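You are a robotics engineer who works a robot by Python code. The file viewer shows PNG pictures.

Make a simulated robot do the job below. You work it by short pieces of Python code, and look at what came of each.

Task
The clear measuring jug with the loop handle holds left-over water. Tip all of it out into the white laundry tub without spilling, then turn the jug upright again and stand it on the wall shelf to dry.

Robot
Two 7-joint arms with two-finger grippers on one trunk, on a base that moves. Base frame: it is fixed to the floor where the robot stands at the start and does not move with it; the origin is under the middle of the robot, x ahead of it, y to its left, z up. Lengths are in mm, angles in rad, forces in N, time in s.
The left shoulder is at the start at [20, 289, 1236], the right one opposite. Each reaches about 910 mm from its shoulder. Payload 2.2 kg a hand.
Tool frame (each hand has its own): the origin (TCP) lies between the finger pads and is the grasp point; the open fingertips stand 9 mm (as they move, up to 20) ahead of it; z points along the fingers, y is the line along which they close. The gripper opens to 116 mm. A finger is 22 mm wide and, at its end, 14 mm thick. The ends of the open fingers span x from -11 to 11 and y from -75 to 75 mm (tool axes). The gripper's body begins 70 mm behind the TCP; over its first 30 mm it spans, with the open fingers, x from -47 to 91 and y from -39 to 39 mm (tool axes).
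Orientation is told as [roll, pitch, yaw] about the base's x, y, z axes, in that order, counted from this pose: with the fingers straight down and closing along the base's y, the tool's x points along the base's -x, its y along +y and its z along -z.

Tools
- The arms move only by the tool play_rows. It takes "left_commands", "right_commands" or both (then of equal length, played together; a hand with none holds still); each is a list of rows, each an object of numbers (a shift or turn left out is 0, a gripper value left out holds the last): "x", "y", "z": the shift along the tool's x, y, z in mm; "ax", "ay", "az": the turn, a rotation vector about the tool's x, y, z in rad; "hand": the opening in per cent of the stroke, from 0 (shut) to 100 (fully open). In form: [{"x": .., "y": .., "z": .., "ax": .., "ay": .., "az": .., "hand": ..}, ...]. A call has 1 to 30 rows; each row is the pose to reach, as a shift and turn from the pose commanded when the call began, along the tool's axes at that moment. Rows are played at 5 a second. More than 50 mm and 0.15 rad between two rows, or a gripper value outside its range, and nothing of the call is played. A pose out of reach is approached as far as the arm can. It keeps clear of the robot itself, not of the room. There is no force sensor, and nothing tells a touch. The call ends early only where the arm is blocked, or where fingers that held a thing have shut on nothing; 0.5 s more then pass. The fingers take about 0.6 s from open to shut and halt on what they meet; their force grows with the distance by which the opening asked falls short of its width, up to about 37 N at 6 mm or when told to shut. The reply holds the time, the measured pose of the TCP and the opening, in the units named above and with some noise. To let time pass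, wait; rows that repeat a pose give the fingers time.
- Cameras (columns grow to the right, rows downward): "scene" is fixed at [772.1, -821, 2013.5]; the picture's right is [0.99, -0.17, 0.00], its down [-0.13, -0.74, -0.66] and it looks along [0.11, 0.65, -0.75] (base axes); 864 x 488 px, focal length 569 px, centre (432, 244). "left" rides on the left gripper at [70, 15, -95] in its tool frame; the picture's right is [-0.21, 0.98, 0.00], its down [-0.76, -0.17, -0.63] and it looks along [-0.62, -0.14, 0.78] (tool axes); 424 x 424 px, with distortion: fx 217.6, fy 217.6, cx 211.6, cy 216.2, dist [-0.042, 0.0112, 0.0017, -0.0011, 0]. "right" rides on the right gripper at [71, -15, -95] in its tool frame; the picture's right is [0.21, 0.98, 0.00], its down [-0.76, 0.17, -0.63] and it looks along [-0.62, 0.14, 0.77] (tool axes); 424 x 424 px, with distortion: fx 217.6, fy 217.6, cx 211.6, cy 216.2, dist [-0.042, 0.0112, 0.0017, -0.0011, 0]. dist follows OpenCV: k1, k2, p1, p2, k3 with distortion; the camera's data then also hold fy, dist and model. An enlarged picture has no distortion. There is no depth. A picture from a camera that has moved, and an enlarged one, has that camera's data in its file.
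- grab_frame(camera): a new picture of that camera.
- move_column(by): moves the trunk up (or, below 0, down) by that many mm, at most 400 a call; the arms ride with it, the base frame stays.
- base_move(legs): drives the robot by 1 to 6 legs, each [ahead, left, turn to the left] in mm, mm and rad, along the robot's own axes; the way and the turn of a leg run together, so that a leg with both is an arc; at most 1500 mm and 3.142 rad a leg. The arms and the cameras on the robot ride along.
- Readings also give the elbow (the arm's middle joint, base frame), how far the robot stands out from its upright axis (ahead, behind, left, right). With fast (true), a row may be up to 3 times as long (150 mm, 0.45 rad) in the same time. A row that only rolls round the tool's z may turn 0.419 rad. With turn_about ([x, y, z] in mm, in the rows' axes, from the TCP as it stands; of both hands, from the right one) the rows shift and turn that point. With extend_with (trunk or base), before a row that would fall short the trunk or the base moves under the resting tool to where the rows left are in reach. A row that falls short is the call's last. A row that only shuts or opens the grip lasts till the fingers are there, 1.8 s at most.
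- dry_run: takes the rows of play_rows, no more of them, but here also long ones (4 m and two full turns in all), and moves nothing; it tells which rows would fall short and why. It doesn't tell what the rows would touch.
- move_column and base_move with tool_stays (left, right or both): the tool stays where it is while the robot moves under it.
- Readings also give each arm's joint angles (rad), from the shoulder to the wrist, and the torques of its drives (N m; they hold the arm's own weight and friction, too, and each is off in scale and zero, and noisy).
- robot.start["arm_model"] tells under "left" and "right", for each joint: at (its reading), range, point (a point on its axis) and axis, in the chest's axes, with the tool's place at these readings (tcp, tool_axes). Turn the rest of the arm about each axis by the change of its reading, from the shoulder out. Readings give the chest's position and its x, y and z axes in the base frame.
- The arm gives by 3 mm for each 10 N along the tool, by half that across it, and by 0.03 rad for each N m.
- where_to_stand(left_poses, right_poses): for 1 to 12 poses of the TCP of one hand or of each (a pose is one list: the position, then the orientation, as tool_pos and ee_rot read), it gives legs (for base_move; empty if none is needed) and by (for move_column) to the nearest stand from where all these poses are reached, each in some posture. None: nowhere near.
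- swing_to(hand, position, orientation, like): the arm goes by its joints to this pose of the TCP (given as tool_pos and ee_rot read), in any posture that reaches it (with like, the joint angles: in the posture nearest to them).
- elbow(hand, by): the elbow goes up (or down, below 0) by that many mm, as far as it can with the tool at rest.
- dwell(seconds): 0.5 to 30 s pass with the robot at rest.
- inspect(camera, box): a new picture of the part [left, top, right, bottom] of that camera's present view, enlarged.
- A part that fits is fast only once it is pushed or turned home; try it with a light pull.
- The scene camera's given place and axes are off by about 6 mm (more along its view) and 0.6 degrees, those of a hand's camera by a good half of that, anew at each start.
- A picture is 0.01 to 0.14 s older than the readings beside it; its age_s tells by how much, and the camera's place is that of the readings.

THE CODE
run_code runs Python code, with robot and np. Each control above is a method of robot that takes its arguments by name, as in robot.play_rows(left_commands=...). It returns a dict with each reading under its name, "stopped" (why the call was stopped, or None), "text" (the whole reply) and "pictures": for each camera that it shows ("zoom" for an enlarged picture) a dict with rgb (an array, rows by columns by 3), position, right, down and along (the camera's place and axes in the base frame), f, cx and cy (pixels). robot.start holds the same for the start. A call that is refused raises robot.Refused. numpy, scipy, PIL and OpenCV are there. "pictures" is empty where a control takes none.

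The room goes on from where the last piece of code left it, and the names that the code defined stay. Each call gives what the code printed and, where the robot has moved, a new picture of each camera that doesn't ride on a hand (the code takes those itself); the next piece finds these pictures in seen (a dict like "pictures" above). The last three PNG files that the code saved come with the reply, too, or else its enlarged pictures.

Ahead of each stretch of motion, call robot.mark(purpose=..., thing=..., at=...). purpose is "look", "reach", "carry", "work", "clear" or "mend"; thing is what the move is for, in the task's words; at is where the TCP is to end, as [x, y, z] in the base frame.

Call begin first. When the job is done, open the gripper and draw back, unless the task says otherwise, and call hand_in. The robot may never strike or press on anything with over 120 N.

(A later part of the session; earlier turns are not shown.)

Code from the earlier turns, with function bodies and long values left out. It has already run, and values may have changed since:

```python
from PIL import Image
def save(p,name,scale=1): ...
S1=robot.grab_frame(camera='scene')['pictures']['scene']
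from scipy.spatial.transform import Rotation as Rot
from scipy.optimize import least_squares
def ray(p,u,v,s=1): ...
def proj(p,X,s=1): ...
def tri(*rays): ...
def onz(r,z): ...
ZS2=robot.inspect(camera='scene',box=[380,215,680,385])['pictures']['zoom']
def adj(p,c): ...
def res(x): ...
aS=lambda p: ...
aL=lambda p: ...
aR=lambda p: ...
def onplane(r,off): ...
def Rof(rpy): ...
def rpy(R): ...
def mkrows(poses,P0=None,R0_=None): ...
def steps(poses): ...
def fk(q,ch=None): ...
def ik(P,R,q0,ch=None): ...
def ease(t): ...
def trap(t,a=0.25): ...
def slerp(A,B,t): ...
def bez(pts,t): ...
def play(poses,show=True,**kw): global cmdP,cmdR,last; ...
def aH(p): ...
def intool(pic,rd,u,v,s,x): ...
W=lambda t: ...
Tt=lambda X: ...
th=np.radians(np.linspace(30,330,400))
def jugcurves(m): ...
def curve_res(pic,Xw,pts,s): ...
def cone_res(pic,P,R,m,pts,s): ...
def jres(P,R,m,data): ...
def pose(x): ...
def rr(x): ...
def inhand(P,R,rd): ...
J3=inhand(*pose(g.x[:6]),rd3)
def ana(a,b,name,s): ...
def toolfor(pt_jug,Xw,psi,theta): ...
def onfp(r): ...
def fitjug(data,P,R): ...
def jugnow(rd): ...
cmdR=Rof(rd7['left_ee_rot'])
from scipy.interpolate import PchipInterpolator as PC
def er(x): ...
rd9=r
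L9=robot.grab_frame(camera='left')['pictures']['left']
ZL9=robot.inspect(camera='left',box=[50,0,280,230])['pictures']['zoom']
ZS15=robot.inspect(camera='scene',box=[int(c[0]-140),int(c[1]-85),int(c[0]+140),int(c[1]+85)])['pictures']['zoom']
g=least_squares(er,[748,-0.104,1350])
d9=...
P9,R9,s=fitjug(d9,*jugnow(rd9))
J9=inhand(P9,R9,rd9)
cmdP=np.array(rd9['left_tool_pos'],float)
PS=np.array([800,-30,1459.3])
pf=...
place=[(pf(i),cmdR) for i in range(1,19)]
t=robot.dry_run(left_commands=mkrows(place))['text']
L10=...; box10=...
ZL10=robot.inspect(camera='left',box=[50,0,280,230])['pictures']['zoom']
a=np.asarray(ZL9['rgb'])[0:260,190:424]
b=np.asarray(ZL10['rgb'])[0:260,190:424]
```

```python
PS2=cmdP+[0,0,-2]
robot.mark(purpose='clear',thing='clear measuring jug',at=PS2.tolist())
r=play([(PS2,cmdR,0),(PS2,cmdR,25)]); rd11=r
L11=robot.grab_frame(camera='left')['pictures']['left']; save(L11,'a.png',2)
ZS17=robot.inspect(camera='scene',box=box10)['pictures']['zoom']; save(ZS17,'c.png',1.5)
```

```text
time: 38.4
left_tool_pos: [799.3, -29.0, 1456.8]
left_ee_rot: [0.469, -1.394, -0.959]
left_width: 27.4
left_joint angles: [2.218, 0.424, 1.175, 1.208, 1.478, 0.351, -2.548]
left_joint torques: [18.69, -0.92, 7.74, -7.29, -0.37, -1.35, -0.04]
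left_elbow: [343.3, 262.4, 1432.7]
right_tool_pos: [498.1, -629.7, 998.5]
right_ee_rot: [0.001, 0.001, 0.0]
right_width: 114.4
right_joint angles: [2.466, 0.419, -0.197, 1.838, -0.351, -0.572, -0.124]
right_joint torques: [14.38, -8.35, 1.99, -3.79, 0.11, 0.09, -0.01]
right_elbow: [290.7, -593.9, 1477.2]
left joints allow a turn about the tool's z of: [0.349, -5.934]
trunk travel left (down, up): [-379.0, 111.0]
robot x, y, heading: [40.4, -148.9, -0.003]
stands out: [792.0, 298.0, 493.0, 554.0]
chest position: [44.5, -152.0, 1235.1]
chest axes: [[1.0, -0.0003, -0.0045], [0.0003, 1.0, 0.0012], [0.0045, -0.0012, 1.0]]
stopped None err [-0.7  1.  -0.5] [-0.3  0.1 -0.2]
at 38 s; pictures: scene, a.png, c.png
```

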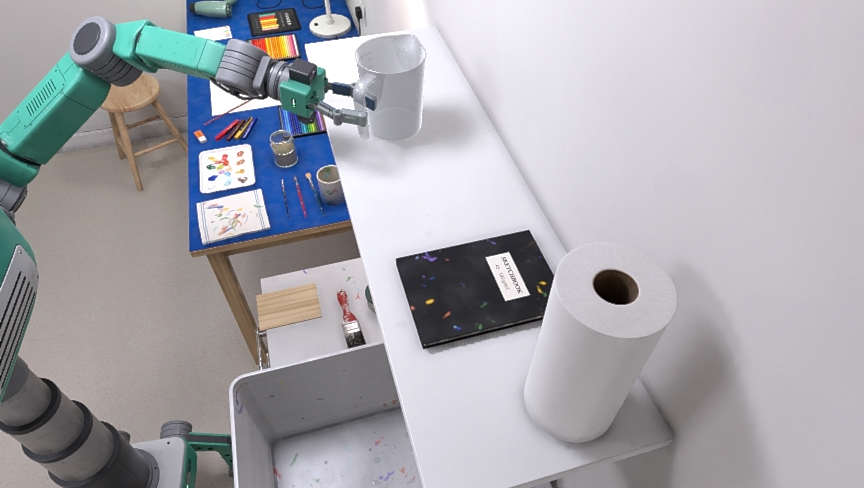

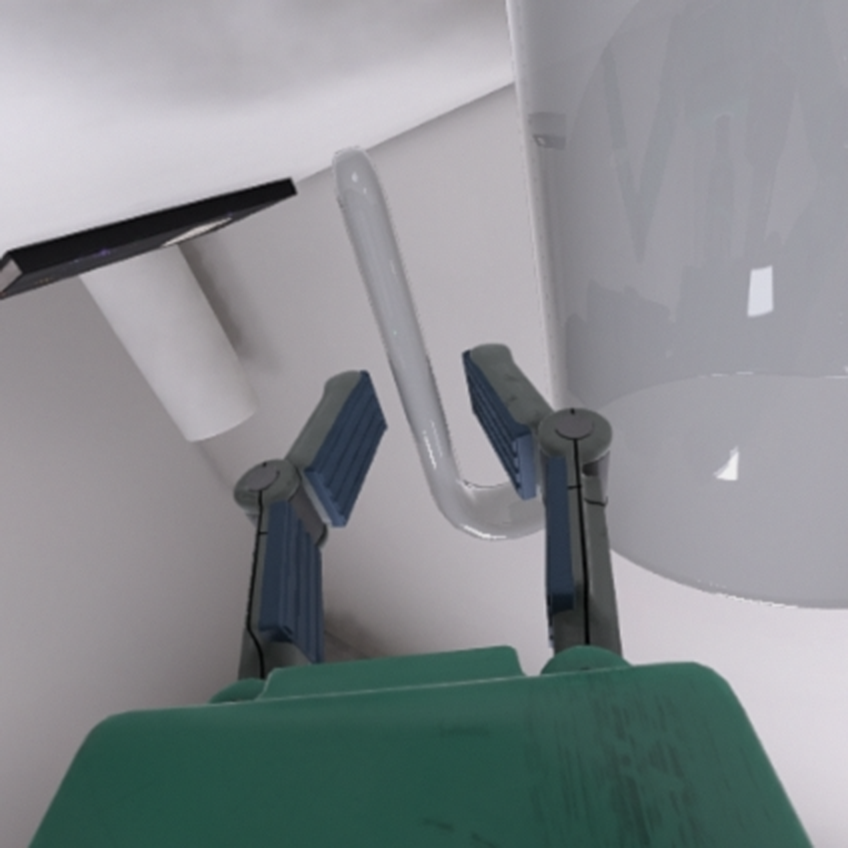

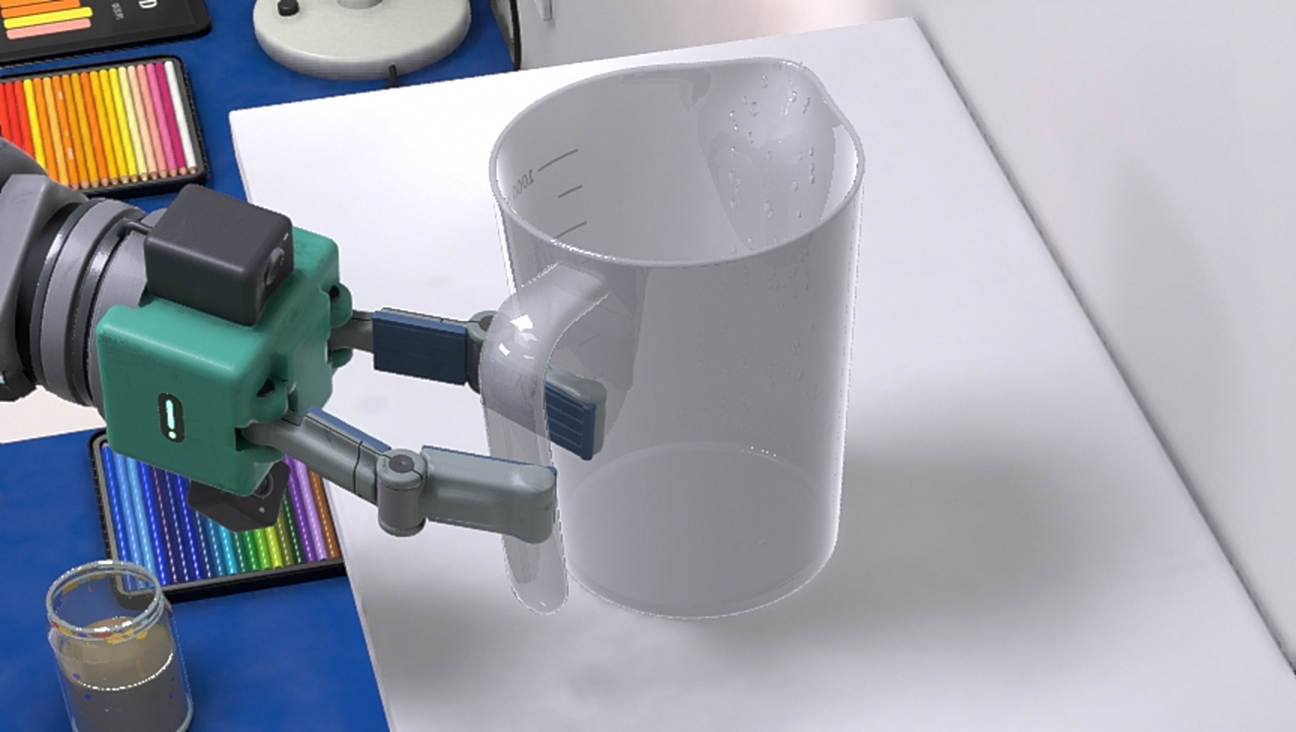

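```python
N=9
back=[(cmdP-200*trap(i/N,0.35)*cmdR[:,2],cmdR,25 if i<=5 else min(100,25+(i-5)*25)) for i in range(1,N+1)]
robot.mark(purpose='clear',thing='clear measuring jug',at=back[-1][0].tolist())
r=play(back)
ZS18=robot.inspect(camera='scene',box=box10)['pictures']['zoom']; save(ZS18,'a.png',1.5)
ZS19=robot.inspect(camera='scene',box=[130,250,440,488])['pictures']['zoom']; save(ZS19,'b.png',1.8)
L12=robot.grab_frame(camera='left')['pictures']['left']; save(L12,'c.png',2)
```

```text
time: 40.7
left_tool_pos: [623.7, 63.0, 1486.5]
left_ee_rot: [0.472, -1.388, -0.951]
left_width: 113.9
left_joint angles: [2.55, 0.867, 1.136, 1.843, 1.33, 0.545, -2.323]
left_joint torques: [11.69, -6.0, 8.12, -7.05, -0.57, -1.1, 0.03]
left_elbow: [215.3, 398.9, 1443.0]
right_tool_pos: [499.1, -628.9, 997.8]
right_ee_rot: [0.001, 0.001, 0.0]
right_width: 114.4
right_joint angles: [2.464, 0.419, -0.195, 1.833, -0.351, -0.576, -0.124]
right_joint torques: [14.24, -9.26, 1.75, -3.49, 0.02, 0.07, 0.05]
right_elbow: [288.1, -590.2, 1475.2]
left joints allow a turn about the tool's z of: [0.698, -5.585]
trunk travel left (down, up): [-379.0, 111.0]
robot x, y, heading: [40.4, -149.0, -0.003]
stands out: [627.0, 299.0, 628.0, 554.0]
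chest position: [43.0, -150.6, 1235.1]
chest axes: [[1.0, -0.0003, -0.0037], [0.0003, 1.0, 0.0001], [0.0037, -0.0001, 1.0]]
stopped None err [-1.1  1.8 -2.4] [0.  0.2 0.5]
at 41 s; pictures: scene, a.png, b.png, c.png
```

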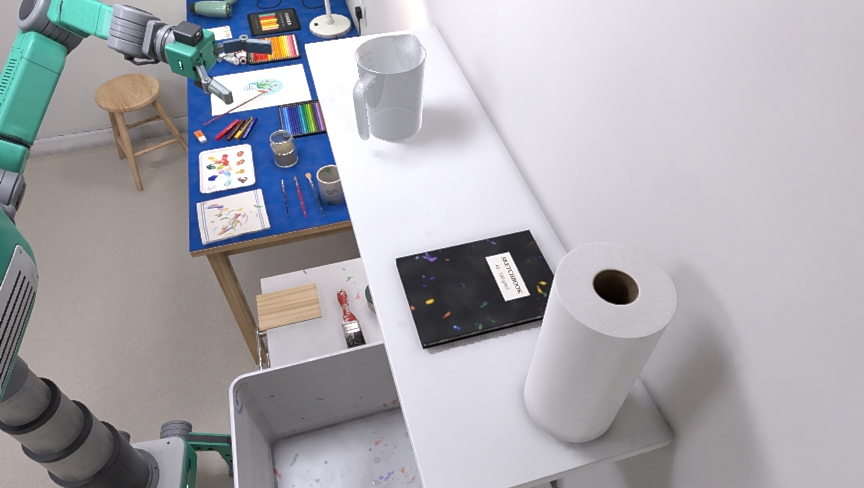

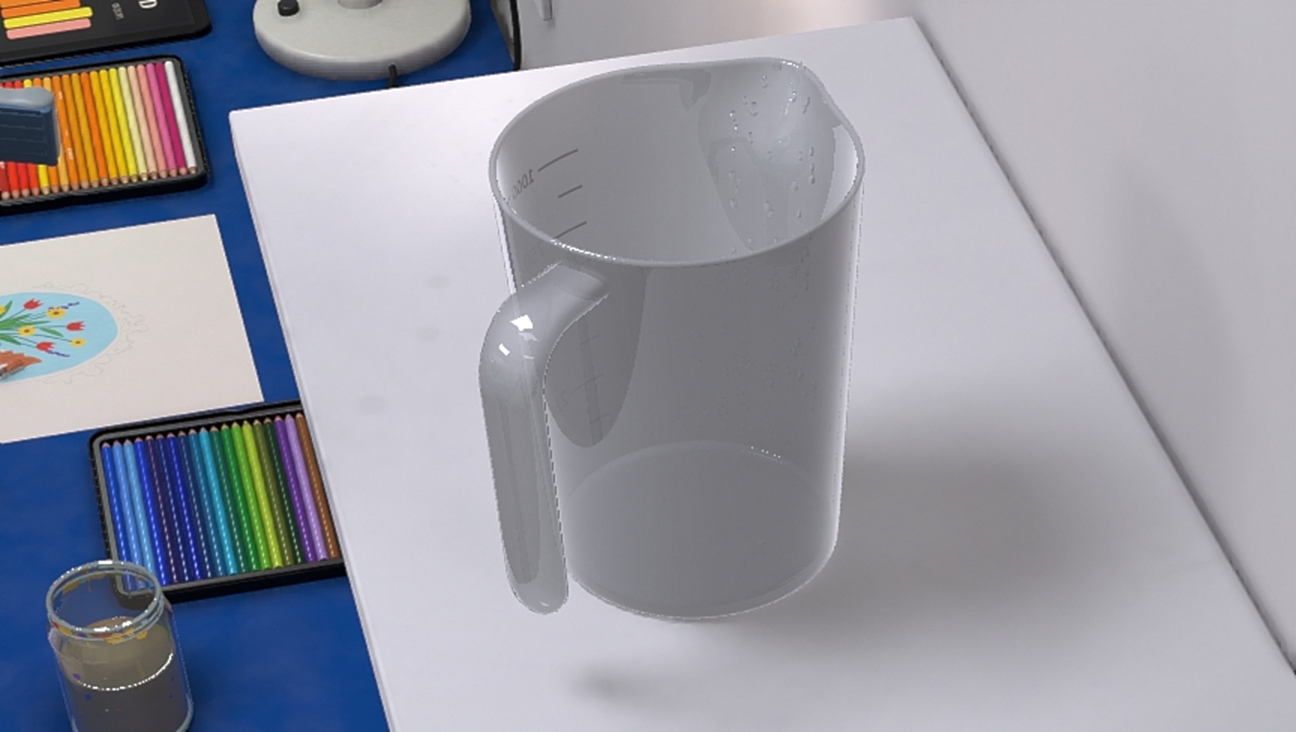

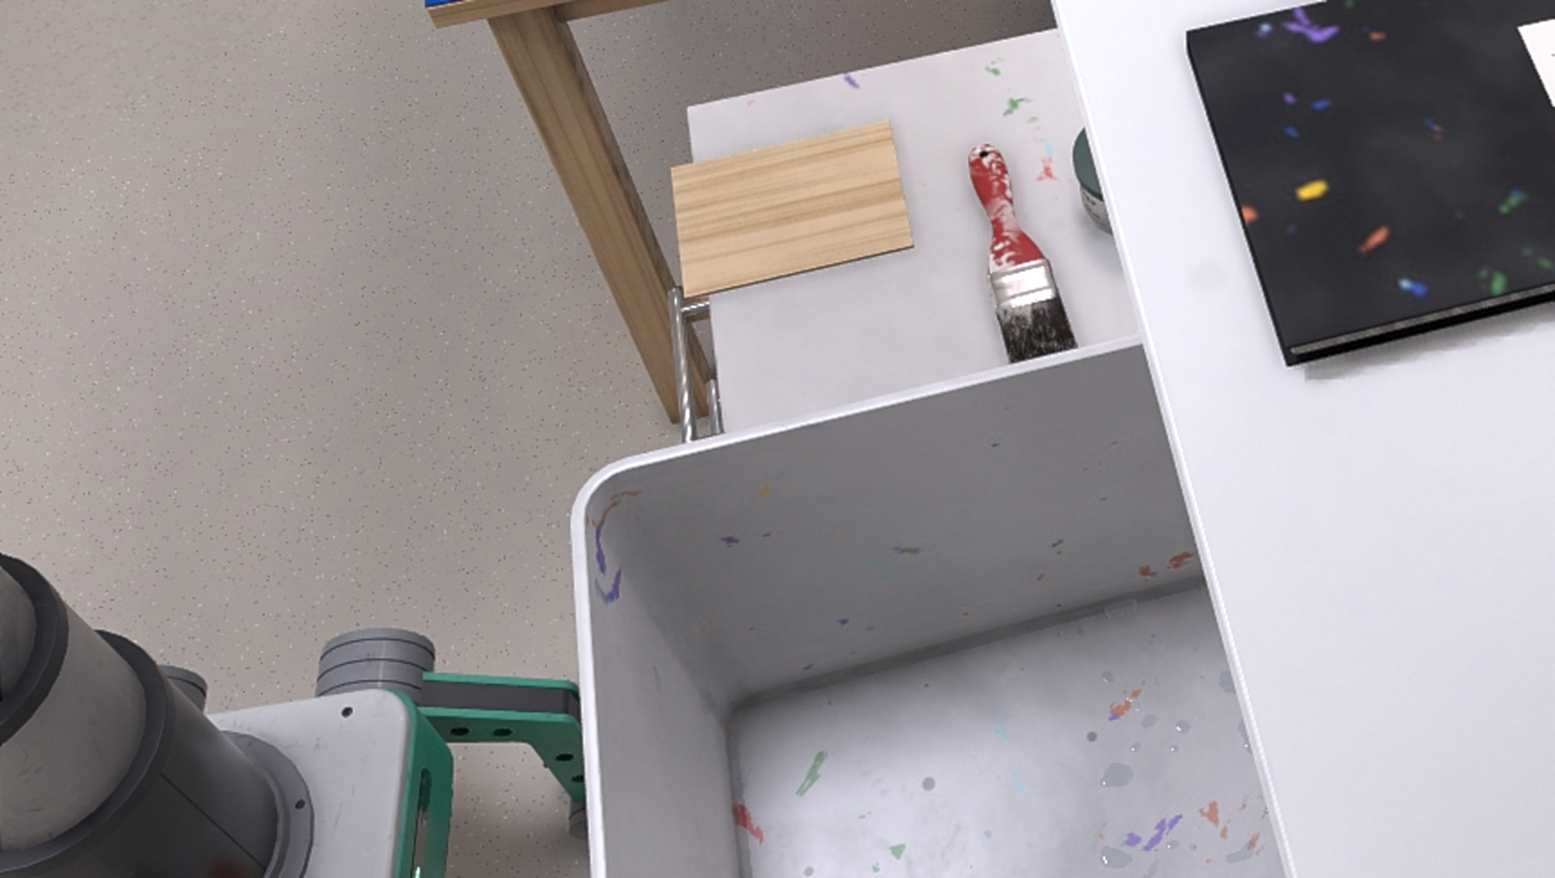

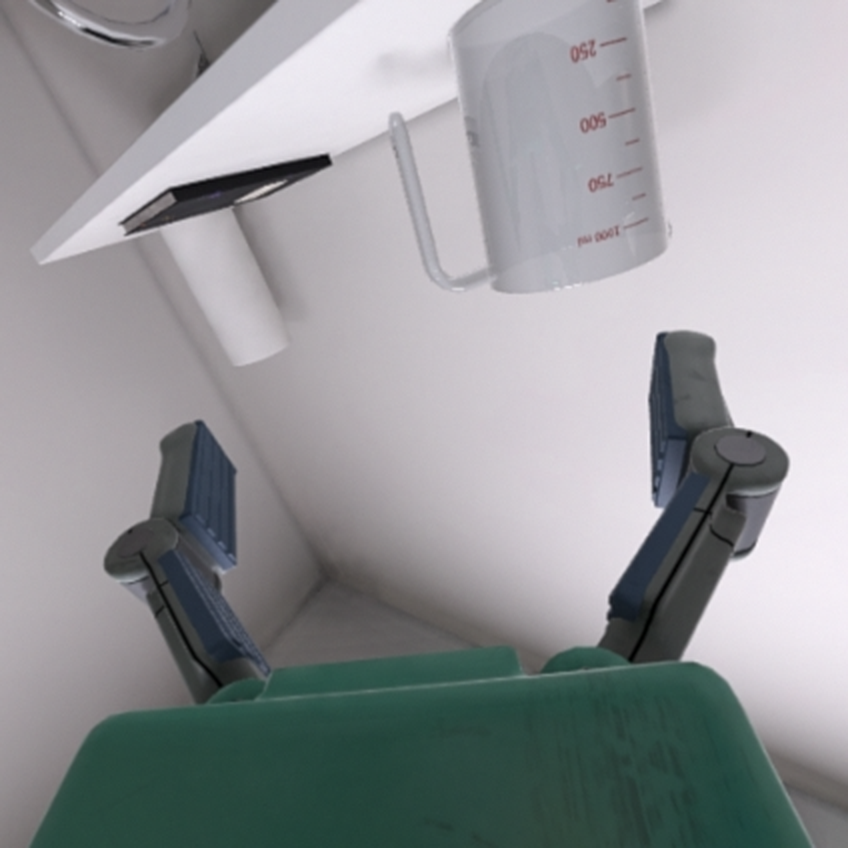

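Request:
hand_in()

```text
Handed in.
```

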